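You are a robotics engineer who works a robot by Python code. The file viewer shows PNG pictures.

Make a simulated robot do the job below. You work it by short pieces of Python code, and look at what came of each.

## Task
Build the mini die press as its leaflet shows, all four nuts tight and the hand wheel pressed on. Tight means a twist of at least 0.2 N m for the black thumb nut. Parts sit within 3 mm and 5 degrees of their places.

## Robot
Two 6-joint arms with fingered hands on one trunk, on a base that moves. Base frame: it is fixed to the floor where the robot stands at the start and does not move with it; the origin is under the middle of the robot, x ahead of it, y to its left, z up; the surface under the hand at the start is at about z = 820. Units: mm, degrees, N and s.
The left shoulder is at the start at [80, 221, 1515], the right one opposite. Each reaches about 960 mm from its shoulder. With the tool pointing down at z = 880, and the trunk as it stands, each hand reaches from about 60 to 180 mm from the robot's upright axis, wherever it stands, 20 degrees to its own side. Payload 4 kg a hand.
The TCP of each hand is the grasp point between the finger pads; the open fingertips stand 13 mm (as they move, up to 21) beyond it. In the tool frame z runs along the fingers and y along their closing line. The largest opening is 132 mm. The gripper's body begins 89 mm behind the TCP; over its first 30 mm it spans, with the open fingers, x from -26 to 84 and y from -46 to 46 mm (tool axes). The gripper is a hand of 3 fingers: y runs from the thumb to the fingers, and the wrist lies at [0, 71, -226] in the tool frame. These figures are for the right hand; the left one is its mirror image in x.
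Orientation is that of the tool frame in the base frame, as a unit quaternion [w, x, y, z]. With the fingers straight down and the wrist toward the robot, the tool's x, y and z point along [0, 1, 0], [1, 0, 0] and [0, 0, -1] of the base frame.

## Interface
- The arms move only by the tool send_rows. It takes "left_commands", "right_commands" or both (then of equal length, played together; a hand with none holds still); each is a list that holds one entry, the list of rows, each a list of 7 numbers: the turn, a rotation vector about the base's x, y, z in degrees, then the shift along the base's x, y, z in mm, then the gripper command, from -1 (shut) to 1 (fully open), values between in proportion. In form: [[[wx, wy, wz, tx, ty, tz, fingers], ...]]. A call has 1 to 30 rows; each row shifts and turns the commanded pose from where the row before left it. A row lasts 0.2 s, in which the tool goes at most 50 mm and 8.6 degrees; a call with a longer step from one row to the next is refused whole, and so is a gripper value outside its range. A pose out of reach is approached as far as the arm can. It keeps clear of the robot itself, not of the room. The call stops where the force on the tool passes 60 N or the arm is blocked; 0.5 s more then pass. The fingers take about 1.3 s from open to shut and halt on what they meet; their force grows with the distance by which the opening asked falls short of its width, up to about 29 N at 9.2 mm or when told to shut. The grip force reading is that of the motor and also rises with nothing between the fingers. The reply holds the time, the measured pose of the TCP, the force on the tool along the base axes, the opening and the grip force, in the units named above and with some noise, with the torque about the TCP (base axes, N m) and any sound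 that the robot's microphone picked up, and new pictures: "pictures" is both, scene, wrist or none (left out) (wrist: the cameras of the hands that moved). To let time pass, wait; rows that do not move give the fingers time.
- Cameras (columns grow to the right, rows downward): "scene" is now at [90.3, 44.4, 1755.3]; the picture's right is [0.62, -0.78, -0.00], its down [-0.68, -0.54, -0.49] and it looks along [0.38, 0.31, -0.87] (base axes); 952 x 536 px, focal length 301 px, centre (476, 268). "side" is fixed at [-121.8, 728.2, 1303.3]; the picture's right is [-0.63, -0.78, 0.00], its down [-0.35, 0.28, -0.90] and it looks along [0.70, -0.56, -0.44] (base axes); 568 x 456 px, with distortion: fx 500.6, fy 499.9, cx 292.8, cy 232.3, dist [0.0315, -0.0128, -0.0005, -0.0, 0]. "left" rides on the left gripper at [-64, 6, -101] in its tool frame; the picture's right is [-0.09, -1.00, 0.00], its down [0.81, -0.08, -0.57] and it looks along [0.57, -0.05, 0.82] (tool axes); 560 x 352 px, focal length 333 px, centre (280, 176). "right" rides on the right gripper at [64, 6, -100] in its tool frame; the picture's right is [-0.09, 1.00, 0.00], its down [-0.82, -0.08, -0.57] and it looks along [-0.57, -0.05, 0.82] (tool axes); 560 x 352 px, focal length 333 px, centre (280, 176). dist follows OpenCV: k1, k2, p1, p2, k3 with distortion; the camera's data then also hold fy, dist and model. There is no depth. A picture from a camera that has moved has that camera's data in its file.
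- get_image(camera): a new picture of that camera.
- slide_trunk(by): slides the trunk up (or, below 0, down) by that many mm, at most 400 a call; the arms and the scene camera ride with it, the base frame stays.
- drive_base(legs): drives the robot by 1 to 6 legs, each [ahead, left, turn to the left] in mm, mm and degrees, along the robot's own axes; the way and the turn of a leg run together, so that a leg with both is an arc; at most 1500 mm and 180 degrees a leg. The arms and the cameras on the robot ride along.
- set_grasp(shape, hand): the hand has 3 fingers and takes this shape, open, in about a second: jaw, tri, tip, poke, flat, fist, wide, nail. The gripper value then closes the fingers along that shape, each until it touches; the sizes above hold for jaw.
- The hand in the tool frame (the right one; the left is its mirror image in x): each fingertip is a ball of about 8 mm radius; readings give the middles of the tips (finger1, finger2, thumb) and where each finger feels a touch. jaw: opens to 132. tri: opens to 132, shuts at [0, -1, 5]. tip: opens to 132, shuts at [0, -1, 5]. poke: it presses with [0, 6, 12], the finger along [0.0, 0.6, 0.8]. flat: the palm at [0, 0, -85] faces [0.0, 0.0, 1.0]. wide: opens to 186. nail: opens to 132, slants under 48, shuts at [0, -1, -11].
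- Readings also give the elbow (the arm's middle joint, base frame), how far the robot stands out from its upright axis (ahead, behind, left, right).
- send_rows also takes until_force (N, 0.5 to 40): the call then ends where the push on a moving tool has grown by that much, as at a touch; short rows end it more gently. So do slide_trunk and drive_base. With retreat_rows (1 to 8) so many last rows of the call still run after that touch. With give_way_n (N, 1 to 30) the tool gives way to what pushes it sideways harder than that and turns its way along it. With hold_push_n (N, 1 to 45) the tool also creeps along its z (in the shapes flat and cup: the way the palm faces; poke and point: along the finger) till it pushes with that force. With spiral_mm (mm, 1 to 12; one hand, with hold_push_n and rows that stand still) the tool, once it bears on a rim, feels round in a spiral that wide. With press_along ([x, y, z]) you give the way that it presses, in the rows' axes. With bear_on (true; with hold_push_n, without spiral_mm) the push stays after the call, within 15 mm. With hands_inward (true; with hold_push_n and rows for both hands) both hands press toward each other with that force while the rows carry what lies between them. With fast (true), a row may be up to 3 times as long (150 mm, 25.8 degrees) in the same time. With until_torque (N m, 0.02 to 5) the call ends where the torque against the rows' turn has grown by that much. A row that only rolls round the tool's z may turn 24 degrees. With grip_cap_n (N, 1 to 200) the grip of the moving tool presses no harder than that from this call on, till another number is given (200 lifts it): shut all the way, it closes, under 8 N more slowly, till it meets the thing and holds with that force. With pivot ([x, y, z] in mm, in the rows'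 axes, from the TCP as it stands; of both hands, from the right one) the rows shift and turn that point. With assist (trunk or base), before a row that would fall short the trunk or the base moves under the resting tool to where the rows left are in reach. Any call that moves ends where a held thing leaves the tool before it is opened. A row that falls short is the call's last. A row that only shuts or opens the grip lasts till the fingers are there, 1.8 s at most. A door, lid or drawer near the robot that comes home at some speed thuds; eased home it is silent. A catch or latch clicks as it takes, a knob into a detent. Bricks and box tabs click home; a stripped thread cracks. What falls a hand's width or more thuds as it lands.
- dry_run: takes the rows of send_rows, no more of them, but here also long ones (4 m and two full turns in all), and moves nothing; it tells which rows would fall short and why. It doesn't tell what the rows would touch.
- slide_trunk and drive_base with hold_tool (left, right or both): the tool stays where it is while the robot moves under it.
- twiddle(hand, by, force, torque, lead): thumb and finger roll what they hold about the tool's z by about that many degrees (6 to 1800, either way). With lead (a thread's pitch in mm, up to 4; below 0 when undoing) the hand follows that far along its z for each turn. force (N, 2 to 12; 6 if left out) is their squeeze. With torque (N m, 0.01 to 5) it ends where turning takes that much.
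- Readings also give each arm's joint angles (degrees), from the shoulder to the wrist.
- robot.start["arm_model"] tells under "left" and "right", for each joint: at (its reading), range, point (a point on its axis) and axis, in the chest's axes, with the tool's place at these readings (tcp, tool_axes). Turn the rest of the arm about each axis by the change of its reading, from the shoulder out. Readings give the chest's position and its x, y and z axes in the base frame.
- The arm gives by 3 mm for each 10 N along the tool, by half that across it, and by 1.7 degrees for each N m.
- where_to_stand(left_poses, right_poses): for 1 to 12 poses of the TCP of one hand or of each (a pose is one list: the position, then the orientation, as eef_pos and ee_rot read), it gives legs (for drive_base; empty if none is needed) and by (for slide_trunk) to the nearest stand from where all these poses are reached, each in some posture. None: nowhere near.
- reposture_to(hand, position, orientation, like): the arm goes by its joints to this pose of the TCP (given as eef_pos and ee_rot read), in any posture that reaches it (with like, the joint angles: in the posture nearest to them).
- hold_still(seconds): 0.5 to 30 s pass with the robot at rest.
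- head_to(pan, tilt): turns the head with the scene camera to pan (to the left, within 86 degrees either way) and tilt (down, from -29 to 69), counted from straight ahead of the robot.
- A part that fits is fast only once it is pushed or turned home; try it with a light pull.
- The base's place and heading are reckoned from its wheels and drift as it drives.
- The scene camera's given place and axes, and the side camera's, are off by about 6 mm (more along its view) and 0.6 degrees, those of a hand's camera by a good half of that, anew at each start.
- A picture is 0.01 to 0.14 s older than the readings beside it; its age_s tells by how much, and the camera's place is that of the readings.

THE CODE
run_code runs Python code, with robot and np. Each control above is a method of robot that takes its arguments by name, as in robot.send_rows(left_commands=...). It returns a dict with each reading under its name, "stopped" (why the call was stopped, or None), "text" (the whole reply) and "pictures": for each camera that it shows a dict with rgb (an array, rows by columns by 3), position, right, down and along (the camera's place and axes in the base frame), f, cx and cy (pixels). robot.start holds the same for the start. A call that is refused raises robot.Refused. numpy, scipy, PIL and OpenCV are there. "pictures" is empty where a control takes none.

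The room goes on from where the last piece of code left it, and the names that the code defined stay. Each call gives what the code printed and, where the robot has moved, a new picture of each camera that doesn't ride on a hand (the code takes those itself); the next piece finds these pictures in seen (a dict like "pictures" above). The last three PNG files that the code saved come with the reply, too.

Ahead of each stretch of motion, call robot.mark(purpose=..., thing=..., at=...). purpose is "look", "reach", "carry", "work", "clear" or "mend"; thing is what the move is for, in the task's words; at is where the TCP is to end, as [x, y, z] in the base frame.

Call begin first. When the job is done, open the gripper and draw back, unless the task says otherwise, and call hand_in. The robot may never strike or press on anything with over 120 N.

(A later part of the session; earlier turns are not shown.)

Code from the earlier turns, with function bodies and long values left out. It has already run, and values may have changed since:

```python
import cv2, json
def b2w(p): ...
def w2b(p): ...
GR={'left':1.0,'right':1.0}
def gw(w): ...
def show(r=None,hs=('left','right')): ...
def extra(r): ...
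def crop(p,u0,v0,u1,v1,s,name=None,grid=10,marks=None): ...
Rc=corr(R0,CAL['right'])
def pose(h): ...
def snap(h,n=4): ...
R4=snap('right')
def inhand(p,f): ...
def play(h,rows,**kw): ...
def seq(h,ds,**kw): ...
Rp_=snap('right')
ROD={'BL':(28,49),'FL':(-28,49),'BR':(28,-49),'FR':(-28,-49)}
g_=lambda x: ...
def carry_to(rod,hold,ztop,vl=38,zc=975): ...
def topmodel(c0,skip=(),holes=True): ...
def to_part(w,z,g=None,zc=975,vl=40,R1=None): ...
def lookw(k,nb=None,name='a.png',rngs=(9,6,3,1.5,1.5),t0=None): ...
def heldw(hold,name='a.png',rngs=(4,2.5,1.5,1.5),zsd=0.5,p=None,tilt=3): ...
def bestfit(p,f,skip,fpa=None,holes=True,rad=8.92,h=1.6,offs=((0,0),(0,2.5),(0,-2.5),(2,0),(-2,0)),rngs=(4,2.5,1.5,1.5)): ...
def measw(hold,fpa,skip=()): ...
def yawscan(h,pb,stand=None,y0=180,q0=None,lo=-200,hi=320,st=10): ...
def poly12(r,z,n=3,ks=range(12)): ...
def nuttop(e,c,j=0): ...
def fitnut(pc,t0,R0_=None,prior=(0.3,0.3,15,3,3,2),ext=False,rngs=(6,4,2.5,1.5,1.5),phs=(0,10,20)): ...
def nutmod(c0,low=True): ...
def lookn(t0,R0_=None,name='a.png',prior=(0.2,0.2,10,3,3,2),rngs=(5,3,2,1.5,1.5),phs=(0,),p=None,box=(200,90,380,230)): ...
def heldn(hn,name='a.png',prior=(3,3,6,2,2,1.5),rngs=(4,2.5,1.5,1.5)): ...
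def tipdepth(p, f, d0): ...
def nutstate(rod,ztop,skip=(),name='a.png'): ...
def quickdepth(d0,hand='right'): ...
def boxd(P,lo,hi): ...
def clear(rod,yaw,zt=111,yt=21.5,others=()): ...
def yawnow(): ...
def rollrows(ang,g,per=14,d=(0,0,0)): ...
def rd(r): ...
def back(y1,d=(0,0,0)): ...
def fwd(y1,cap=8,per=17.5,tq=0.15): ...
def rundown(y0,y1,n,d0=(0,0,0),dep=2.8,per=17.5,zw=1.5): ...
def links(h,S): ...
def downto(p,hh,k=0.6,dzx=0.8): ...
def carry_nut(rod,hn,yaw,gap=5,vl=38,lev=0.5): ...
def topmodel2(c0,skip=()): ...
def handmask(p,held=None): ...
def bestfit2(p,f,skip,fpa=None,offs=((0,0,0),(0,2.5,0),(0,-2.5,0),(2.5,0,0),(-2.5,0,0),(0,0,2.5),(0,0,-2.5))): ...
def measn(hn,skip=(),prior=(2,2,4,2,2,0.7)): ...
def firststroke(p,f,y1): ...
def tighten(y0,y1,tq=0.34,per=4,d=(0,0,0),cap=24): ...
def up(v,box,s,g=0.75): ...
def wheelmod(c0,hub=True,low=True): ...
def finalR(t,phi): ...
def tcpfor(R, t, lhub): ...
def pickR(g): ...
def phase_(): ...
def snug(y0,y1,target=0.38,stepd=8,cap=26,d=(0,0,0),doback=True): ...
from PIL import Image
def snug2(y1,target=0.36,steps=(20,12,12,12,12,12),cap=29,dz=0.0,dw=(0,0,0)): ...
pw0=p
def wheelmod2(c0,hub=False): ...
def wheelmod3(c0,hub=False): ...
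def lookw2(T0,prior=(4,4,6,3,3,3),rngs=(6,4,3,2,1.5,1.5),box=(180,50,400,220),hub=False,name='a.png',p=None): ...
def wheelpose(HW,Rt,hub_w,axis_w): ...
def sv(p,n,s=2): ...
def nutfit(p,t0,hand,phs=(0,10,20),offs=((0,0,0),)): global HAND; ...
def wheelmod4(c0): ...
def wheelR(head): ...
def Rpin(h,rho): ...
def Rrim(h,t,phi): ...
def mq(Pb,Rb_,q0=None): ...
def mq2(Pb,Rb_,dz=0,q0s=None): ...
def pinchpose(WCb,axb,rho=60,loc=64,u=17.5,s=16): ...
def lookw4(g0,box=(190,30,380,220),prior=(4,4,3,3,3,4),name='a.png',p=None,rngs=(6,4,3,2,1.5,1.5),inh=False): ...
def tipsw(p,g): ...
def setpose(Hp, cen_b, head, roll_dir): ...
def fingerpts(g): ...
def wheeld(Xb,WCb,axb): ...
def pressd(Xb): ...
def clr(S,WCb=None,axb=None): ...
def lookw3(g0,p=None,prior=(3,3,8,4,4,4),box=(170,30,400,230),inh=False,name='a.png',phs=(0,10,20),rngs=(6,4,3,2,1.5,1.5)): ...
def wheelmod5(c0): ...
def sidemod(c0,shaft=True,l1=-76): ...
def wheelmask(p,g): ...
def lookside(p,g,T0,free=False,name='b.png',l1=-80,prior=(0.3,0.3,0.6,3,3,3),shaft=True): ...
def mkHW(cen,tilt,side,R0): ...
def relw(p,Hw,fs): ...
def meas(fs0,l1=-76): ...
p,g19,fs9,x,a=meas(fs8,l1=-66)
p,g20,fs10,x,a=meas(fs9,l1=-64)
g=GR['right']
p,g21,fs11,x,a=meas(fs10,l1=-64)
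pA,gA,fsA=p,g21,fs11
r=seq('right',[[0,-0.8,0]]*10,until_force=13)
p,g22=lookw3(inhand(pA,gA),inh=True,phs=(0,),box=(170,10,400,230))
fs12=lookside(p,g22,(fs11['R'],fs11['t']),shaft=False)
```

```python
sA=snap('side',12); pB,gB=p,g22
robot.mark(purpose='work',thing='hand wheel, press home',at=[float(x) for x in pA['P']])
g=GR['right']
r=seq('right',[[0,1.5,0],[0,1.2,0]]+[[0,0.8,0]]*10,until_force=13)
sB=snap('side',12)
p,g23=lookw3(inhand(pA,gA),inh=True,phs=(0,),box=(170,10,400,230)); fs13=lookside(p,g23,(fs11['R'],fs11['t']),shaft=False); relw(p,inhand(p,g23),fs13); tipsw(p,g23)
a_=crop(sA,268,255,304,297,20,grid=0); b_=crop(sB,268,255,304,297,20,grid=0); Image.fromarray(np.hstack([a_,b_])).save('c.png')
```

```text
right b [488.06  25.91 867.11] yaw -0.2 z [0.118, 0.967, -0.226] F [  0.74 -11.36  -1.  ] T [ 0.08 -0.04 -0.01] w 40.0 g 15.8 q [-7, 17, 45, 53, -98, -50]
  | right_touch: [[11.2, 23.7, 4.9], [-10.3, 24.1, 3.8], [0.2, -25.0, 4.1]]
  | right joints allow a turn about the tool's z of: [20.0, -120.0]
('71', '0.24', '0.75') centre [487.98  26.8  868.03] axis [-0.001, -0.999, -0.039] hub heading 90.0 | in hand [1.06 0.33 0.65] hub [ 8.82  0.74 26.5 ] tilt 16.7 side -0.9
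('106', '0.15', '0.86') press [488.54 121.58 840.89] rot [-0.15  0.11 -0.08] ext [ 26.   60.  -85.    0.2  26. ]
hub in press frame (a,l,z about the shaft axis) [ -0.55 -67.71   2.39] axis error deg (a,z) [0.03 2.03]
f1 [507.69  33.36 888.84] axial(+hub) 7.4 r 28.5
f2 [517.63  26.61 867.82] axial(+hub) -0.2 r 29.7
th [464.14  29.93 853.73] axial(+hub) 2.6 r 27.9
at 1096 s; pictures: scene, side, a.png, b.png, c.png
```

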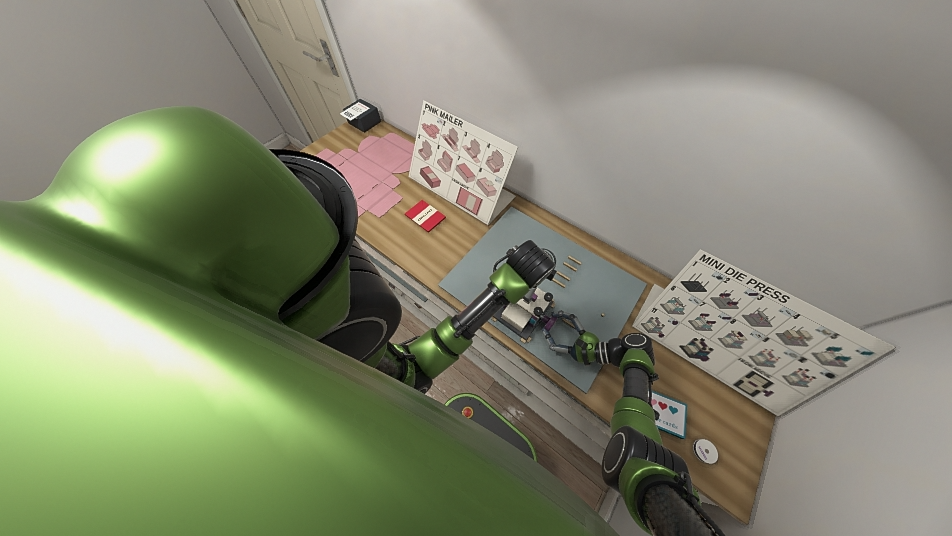

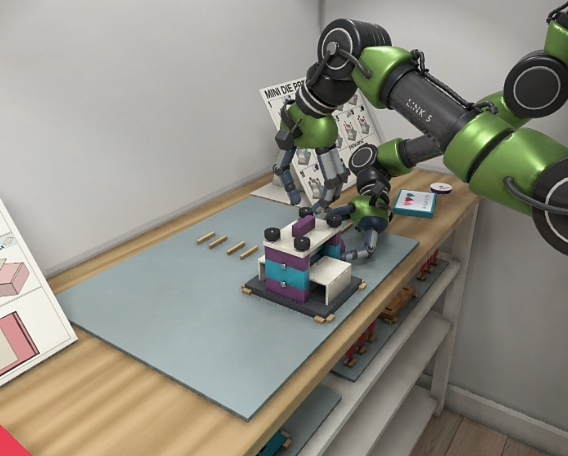

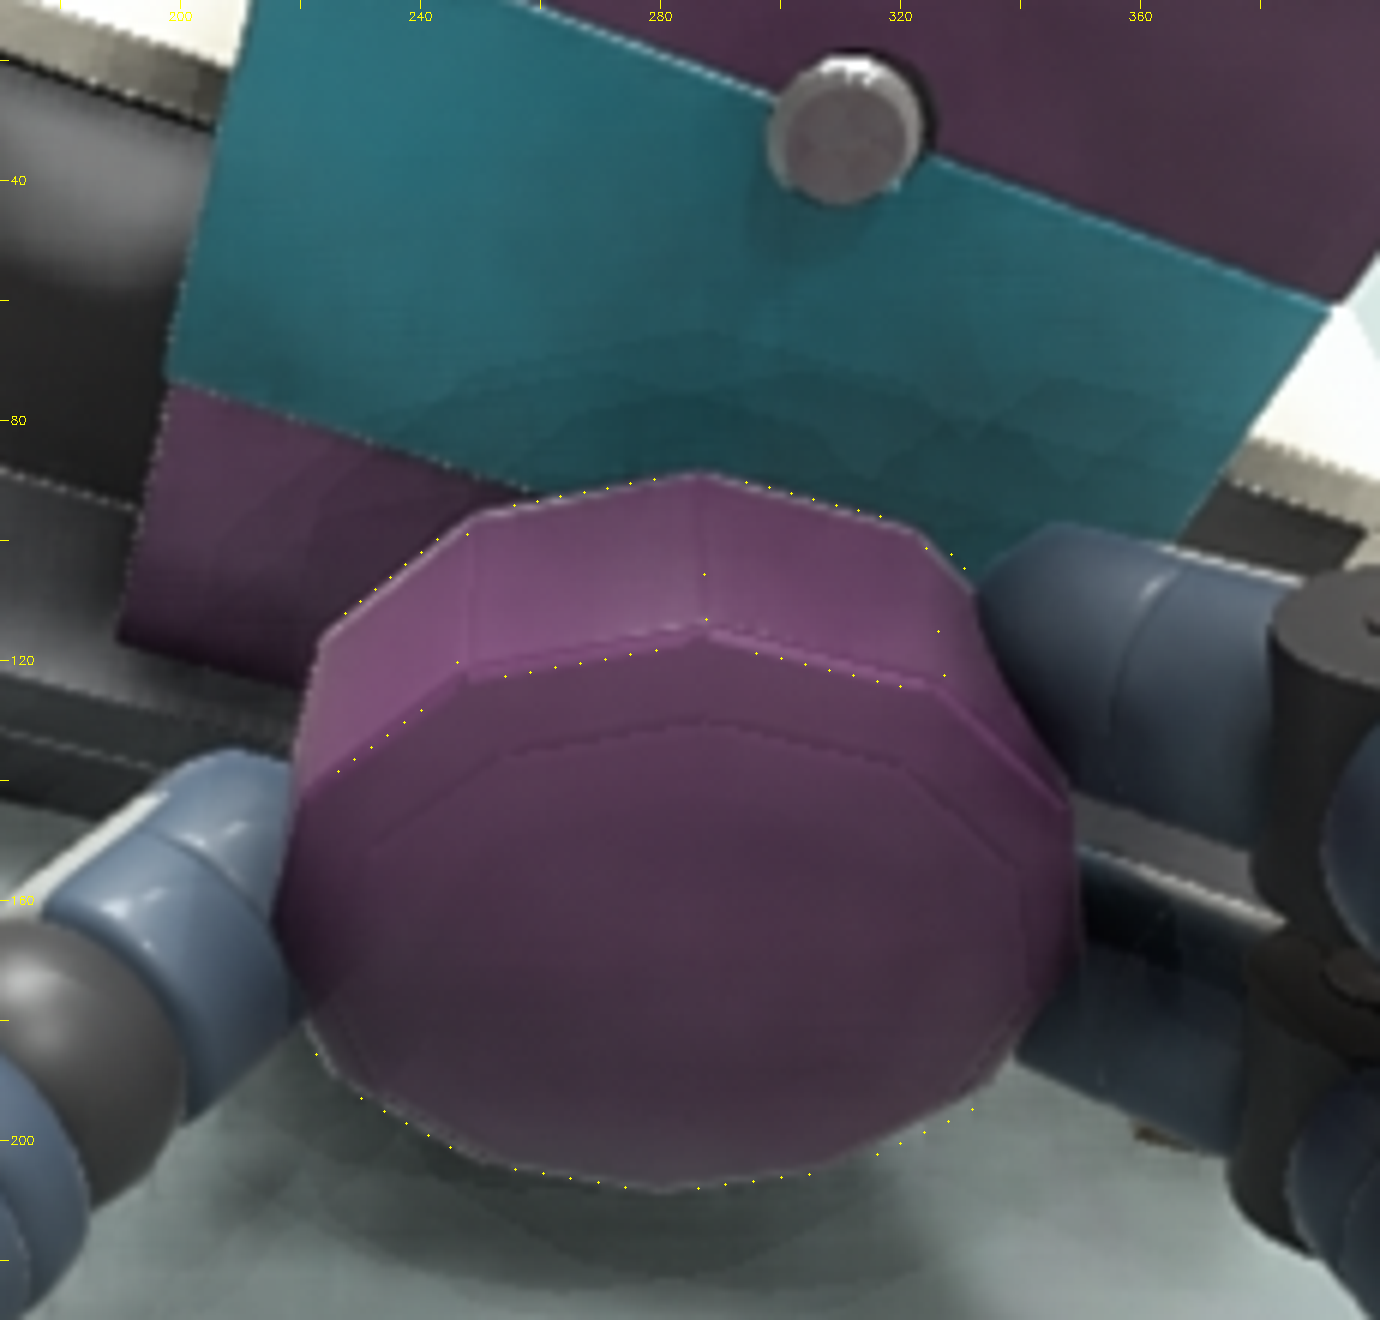

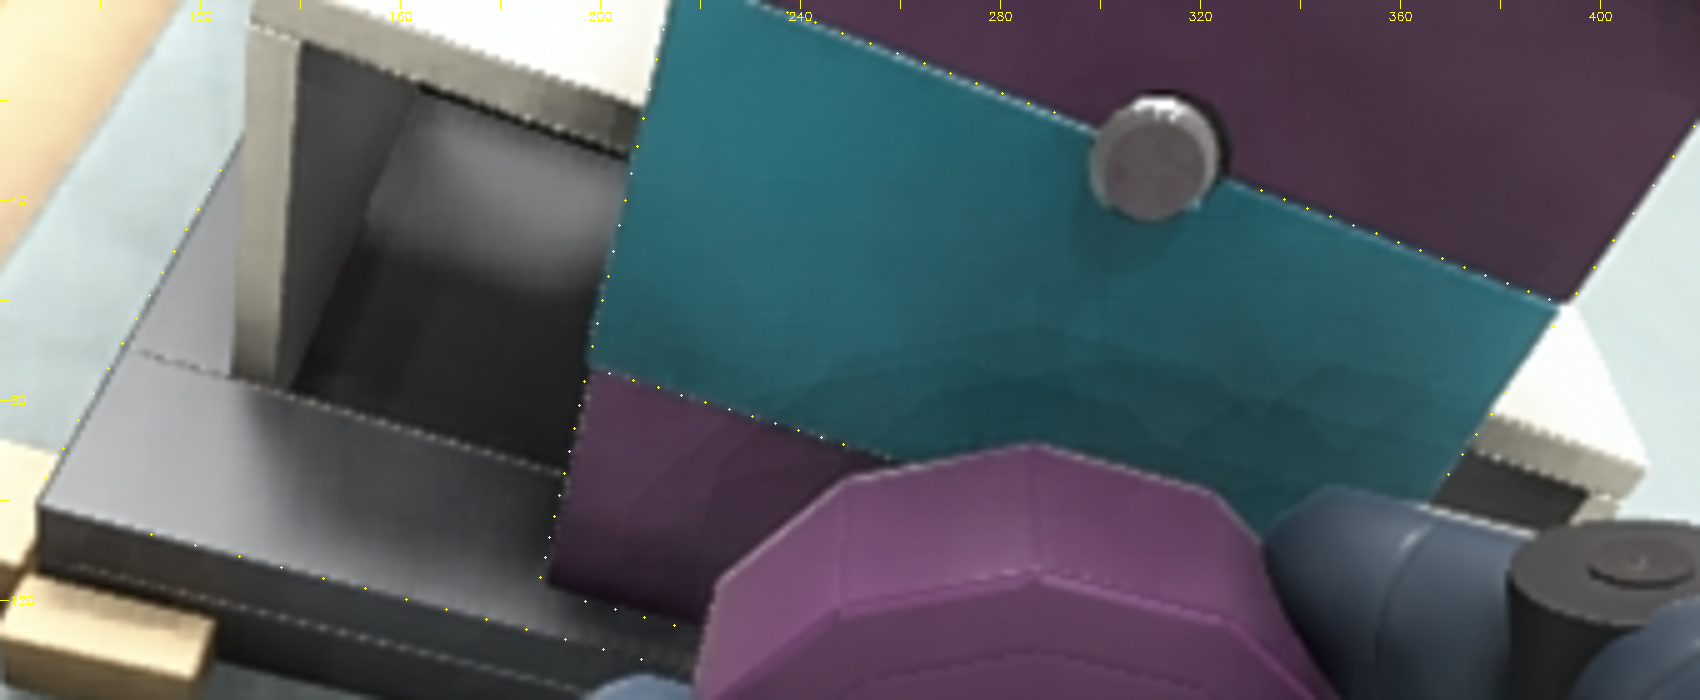

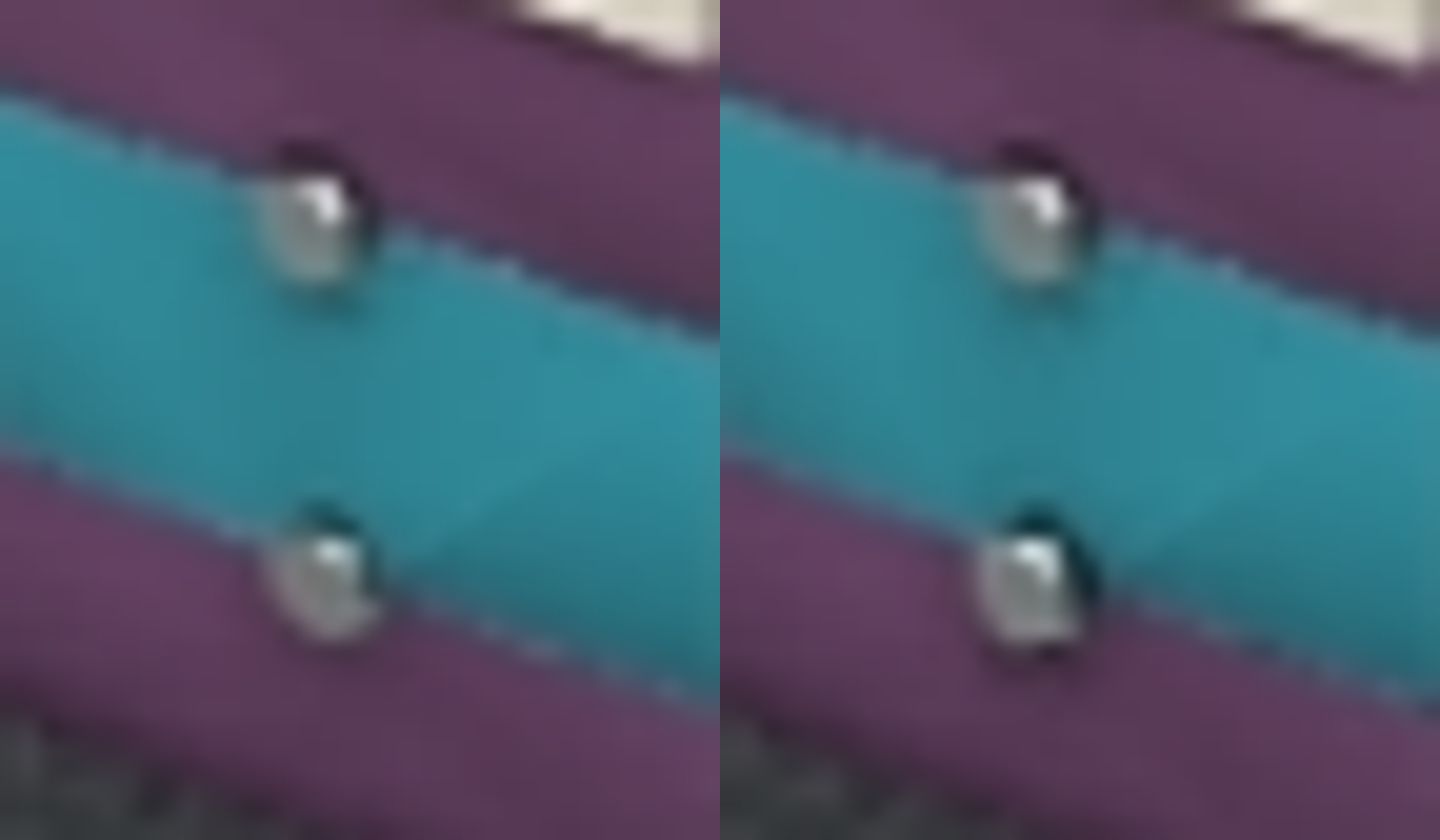

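```python
import os,glob
names=[]
def walk(k,v,d=0):
    if isinstance(v,dict) and 'rgb' in v and 'position' in v:
        names.append((k,v))
    elif d<2 and isinstance(v,dict):
        for kk,vv in list(v.items())[:60]: walk(f'{k}[{kk!r}]',vv,d+1)
    elif d<2 and isinstance(v,(list,tuple)) and len(v)<60:
        for i,vv in enumerate(v): walk(f'{k}[{i}]',vv,d+1)
for k,v in list(globals().items()):
    if k not in('names','seen','robot'): walk(k,v)
seenid=set(); LC=b2w([700,-300,900])
for k,v in names:
    if id(v['rgb']) in seenid: continue
    seenid.add(id(v['rgb'])); d=LC-np.array(v['position']); dist=np.linalg.norm(d); ca=d@np.array(v['along'])/dist
    if v['rgb'].shape[1]==560 and ca>0.55 and dist<520: print(k,round(dist),round(ca,2),w2b(v['position']).round())
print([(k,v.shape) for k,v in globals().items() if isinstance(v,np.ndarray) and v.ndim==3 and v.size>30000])
print(sorted(glob.glob('*.png')))
```

```text
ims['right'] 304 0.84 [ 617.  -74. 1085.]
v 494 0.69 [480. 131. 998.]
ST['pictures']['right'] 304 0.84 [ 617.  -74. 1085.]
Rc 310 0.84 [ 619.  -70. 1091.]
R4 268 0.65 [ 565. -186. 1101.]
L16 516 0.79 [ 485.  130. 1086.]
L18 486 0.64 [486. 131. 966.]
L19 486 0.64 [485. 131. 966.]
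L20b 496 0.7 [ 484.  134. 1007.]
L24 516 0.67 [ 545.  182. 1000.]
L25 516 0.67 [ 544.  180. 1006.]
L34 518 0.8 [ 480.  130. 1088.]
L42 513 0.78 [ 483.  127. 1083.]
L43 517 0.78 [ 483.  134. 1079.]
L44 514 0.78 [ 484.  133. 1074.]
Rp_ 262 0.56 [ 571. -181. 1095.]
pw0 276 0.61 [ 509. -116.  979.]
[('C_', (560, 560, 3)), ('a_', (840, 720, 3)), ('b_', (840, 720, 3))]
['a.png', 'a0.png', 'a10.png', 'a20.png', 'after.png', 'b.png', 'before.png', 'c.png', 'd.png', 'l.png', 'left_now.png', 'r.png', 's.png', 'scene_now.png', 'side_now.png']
at 1096 s; pictures: none, as the robot has not moved
```

```python
tiles=[Image.fromarray(np.clip(v['rgb'],0,255).astype(np.uint8)) for v in (Rc,R4,Rp_,pw0)]
W_=Image.new('RGB',(1120,704))
for i,t in enumerate(tiles): W_.paste(t,((i%2)*560,(i//2)*352))
W_.resize((1680,1056),Image.LANCZOS).save('a.png')
```

```text
at 1096 s; pictures: a.png
```

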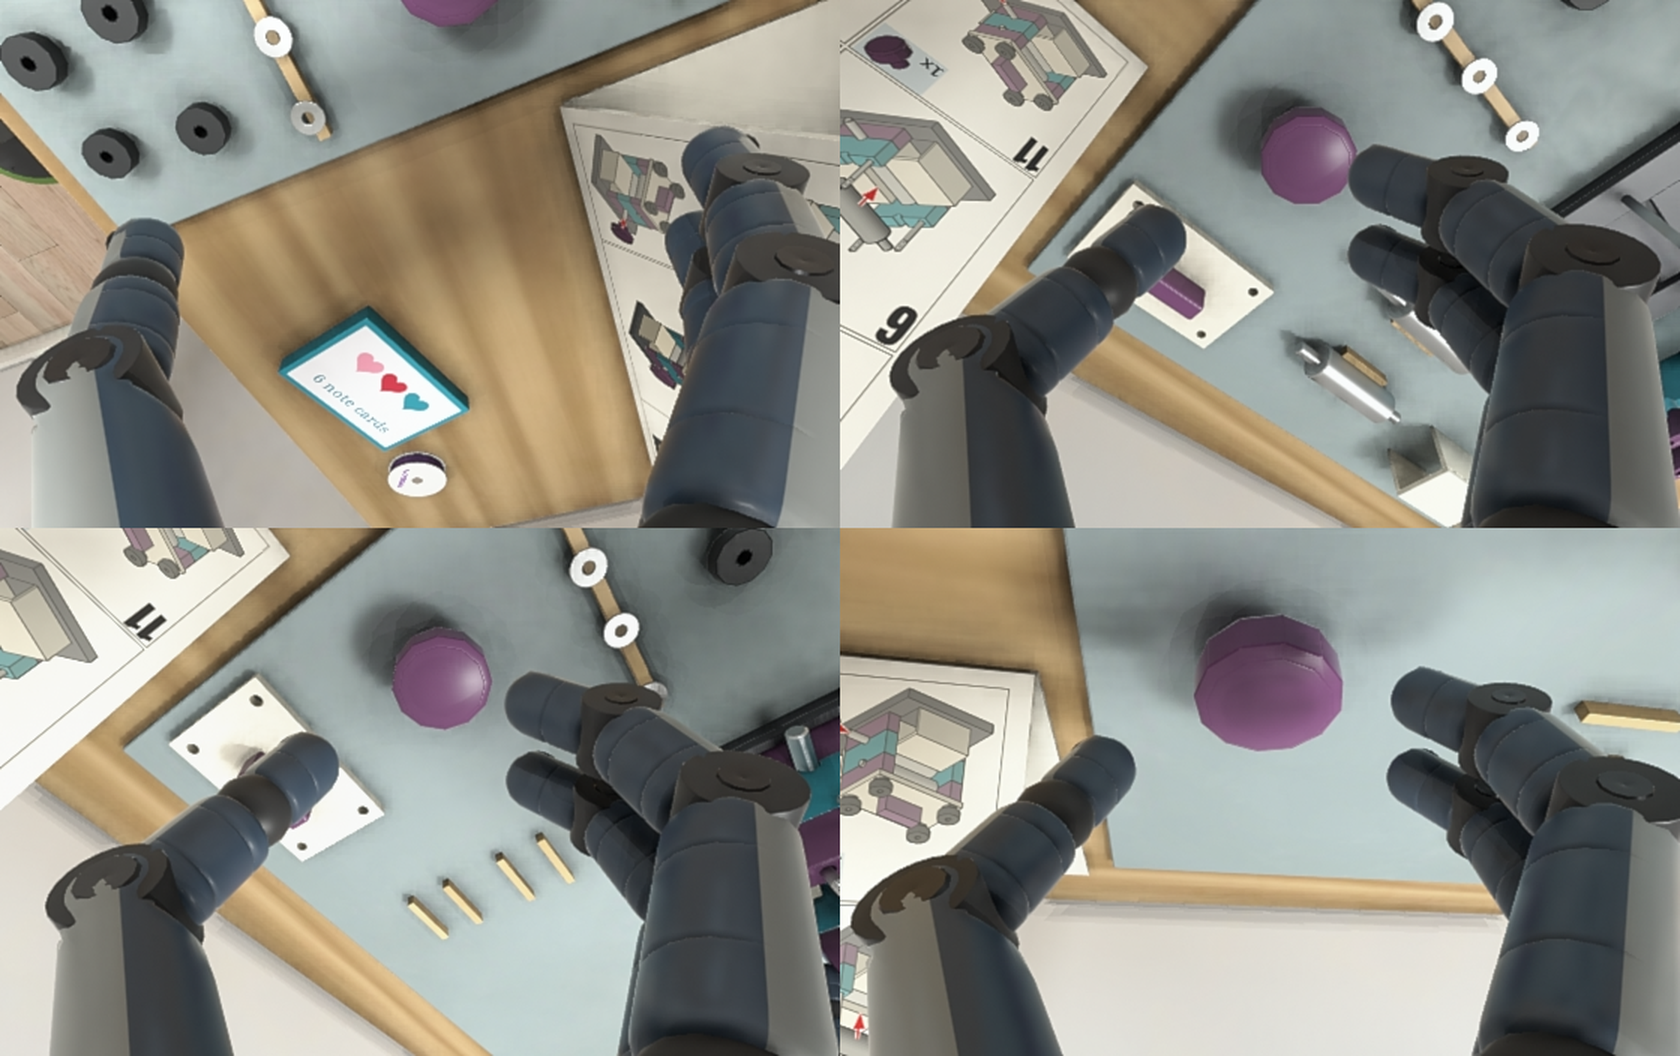

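```python
psL=snap('scene',16); plL=snap('left',8); pdL=snap('side',8)
crop(psL,660,320,800,420,11,'a.png',grid=0); sv(plL,'l.png'); crop(pdL,250,80,420,220,8,'d.png',grid=0);
```

```text
at 1096 s; pictures: a.png, l.png, d.png
```

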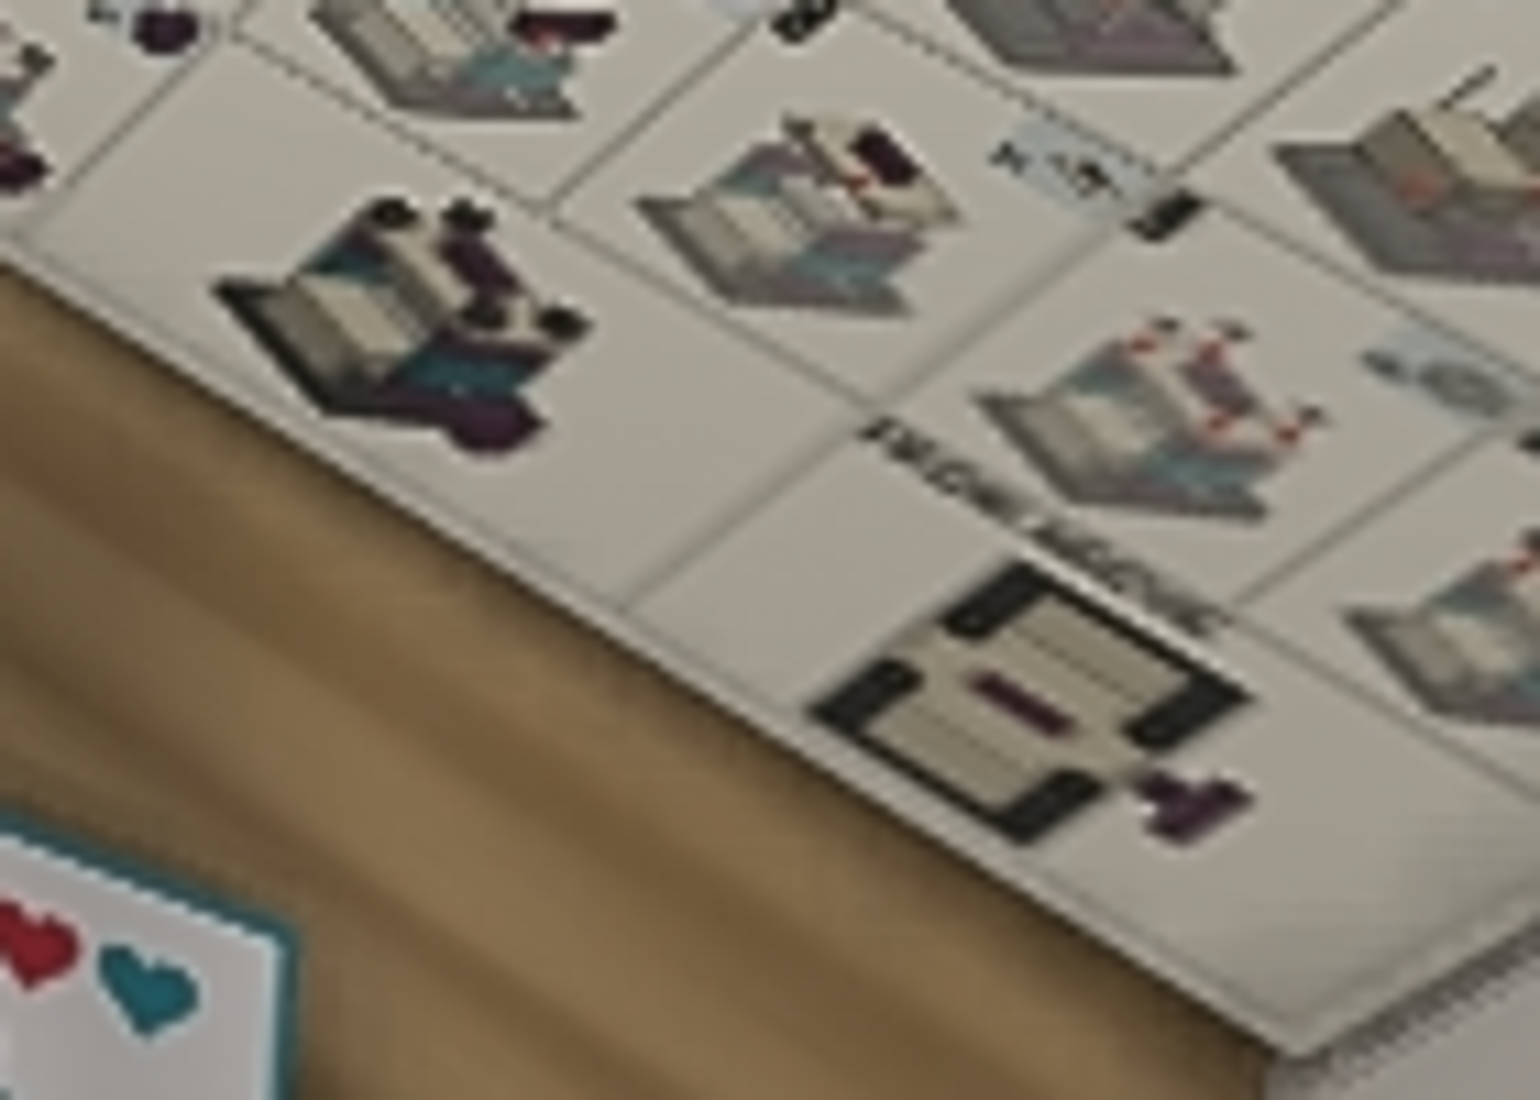

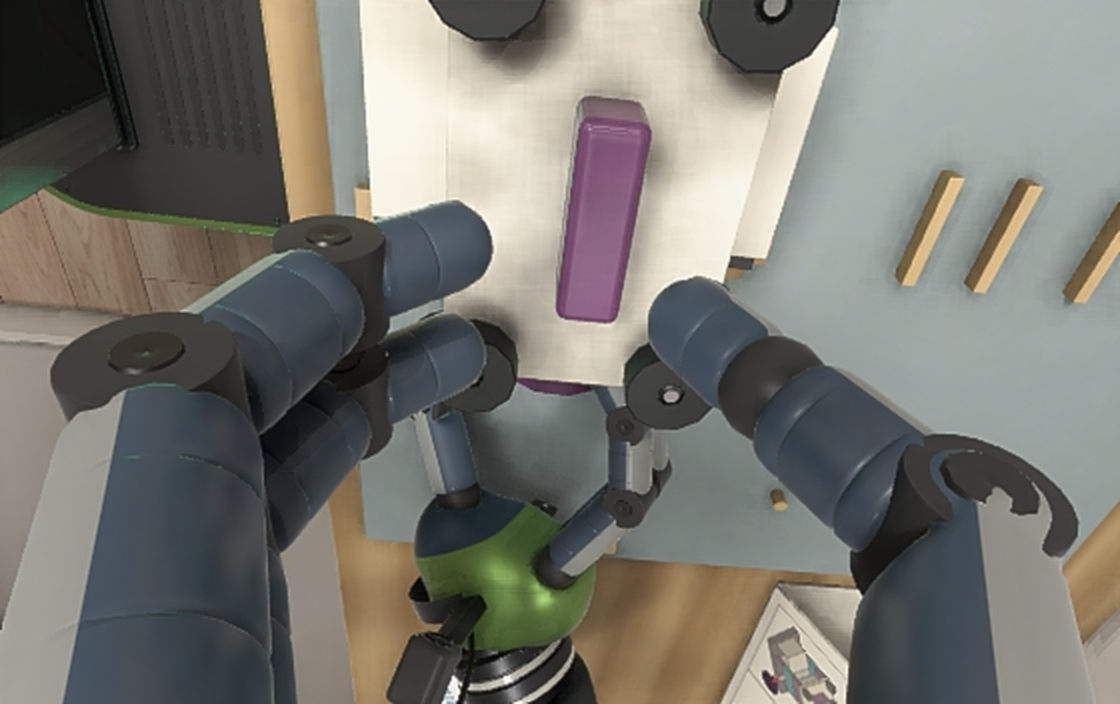

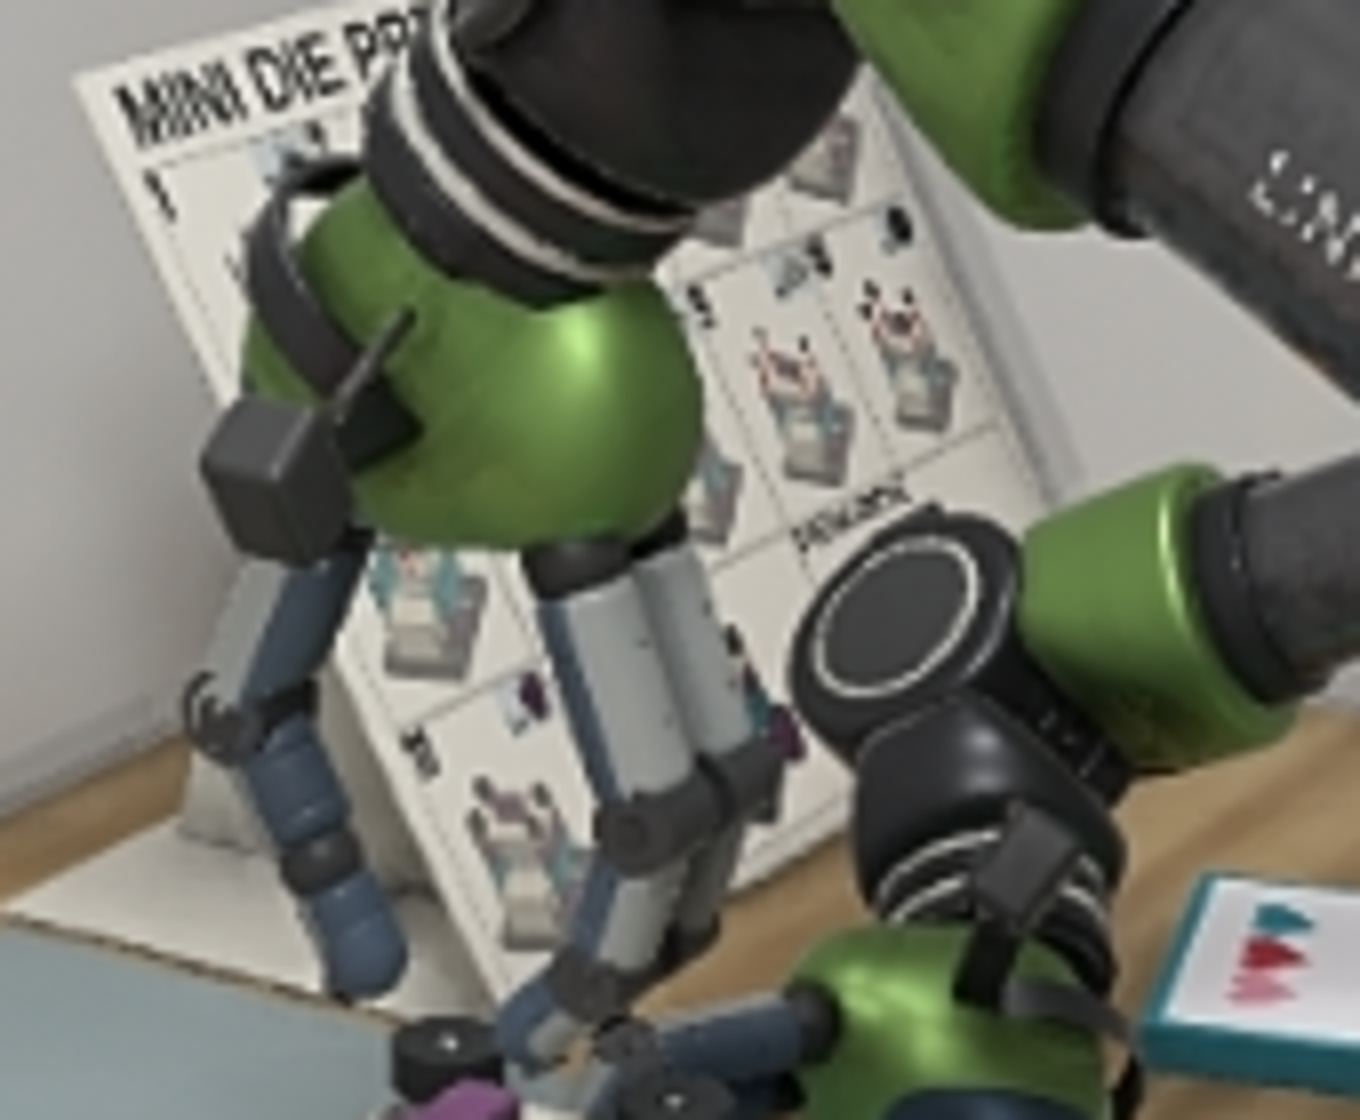

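```python
from scipy.optimize import least_squares
from scipy.ndimage import gaussian_filter
img=psL['rgb'].astype(float)
u0,v0,u1,v1=728,367,780,401; K=6
cor=np.array([[1024,555],[1257,697],[1026,847],[803,712]])/11+[660,320]   # (a+,l+),(a+,l-),(a-,l-),(a-,l+)
src=np.float32([[80.3,62.8],[80.3,-62.8],[-80.3,-62.8],[-80.3,62.8]])
uu,vv=np.meshgrid(u0+(np.arange((u1-u0)*K)+0.5)/K,v0+(np.arange((v1-v0)*K)+0.5)/K)
sg=lambda d:1/(1+np.exp(np.clip(d/0.35,-40,40)))
def layers(x):
    Hm=cv2.getPerspectiveTransform(np.float32(x[:8].reshape(4,2)-[u0,v0]),src); q=np.stack([uu-u0,vv-v0,np.ones_like(uu)],-1)@Hm.T; A,L=q[...,0]/q[...,2],q[...,1]/q[...,2]
    yh=x[8]; bx=lambda a0,a1,l0,l1: sg(np.maximum.reduce([a0-A,A-a1,l0-L,L-l1]))
    Ls=[np.ones_like(A),bx(-80.3,80.3,-62.8,62.8),np.maximum(bx(17,71,-39,39),bx(-71,-17,-39,39)),bx(-5,5,yh,-58),bx(-38,38,-60,60),
        np.maximum.reduce([sg(np.hypot(A-a,L-l)-12.8) for a,l in ROD.values()]),bx(-8,8,-25,25),
        np.maximum.reduce([bx(-11,11,yh-21,yh),bx(-25.6,25.6,yh-34,yh-20),bx(-21,21,yh-37.3,yh-33)])]
    cov=np.zeros_like(A); out=[]
    for m in Ls[::-1]:
        w=m*(1-cov); cov=cov+w; out.append(w)
    out=[gaussian_filter(w,x[9]*K).reshape(v1-v0,K,u1-u0,K).mean((1,3)) for w in out[::-1]]
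    Ac=A.reshape(v1-v0,K,u1-u0,K).mean((1,3)); Lc=L.reshape(v1-v0,K,u1-u0,K).mean((1,3))
    return np.stack(out,-1),(np.abs(Ac)<86)&(Lc<75)&(Lc>-125)
for gam in (1.0,2.2):
    tgt=(img[v0:v1,u0:u1]/255)**gam
    x0=np.r_[cor.ravel(),-68,0.5]; M=layers(x0)[1]
    def res(x,show_=False):
        Wt=layers(x)[0]; C,*_=np.linalg.lstsq(Wt[M],tgt[M],rcond=None)
        if show_: return Wt@C
        return (Wt[M]@C-tgt[M]).ravel()
    s=least_squares(res,x0,diff_step=None,x_scale=np.r_[[0.3]*8,1,0.1],jac=lambda x:np.stack([(res(x+e)-res(x-e))/(2*np.abs(e).sum()) for e in np.diag(np.r_[[0.03]*8,0.15,0.02])],1))
    sd=np.sqrt(np.diag(np.linalg.inv(s.jac.T@s.jac))*(s.fun**2).mean())
    print(gam,'hub end y %.2f +- %.2f'%(s.x[8],sd[8]),'blur',s.x[9].round(2),'rms',np.sqrt((s.fun**2).mean()).round(4))
Image.fromarray((np.clip(np.hstack([res(s.x,True),tgt]),0,1)**(1/gam)*255).astype(np.uint8)).resize((1664,544),Image.BICUBIC).save('a.png')
```

```text
1.0 hub end y -67.10 +- 0.15 blur 0.27 rms 0.0393
2.2 hub end y -65.26 +- 0.21 blur 0.3 rms 0.039
at 1096 s; pictures: a.png
```

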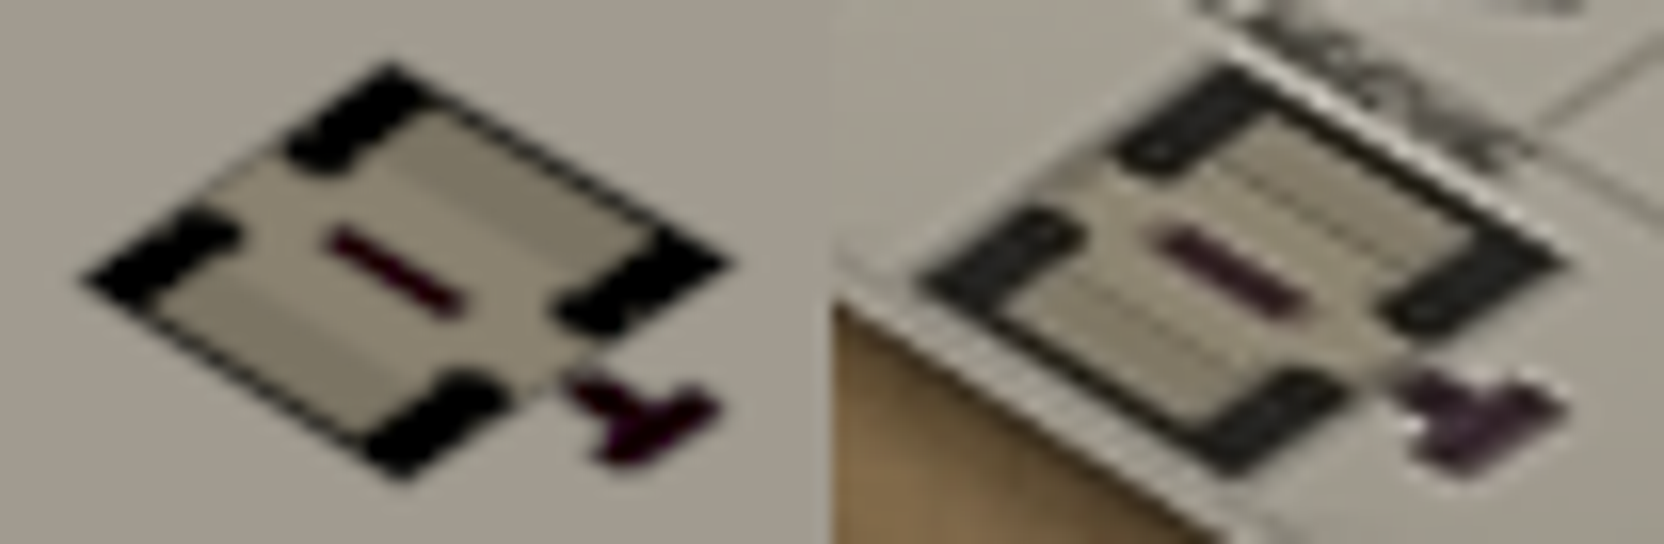

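```python
PR,RR=pose('right'); g0=GR['right']
robot.mark(purpose='clear',thing='hand wheel',at=[float(x) for x in PR+b2w([0,-50,10])])
rows=[[0,0,0,*map(float,b2w([0,-3.0,0])),g0],[0,0,0,0,0,0,gw(60)]]+[[0,0,0,*map(float,b2w(d)),gw(60)] for d in([0,-8,1],[0,-16,3],[0,-15,4],[0,-8,2],[0,0,0])]
r=play('right',rows); show(r); extra(r)
p=snap('right',8); pr9=p
p,g24=lookw3(g23,p=p,phs=(0,),box=(170,0,400,200)); fs14=lookside(p,g24,(fs13['R'],fs13['t']),shaft=False); relw(p,inhand(p,g24),fs14)
sv(p,'r.png')
```

```text
left b [481.46 120.22 996.33] yaw -179.0 z [-0.006, -0.004, -1.0] F [ 0.3  -1.13  0.2 ] T [ 0.02  0.06 -0.02] w 28.7 g 0.0 q [-14, -7, 121, -10, -76, -166]
right b [486.65 -15.87 879.78] yaw 0.0 z [0.114, 0.967, -0.226] F [-0.36 -0.52  0.2 ] T [-0.01 -0.03  0.01] w 60.3 g 0.1 q [-1, 15, 50, 50, -104, -51]
  | right joints allow a turn about the tool's z of: [40.0, -120.0]
('110', '0.35', '0.81') centre [487.3   29.2  869.57] axis [-0.013, -0.998, -0.062] hub heading 89.3 | in hand [ 2.33 -4.02 45.98] hub [10.45 -2.95 71.71] tilt 17.5 side -2.3
('103', '0.14', '0.85') press [487.27 122.07 843.63] rot [-0.05  0.09 -0.08] ext [ 26.   60.  -85.    0.2  26. ]
hub in press frame (a,l,z about the shaft axis) [  0.42 -65.86   1.74] axis error deg (a,z) [0.65 3.41]
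at 1098 s; pictures: scene, side, a.png, b.png, r.png
```

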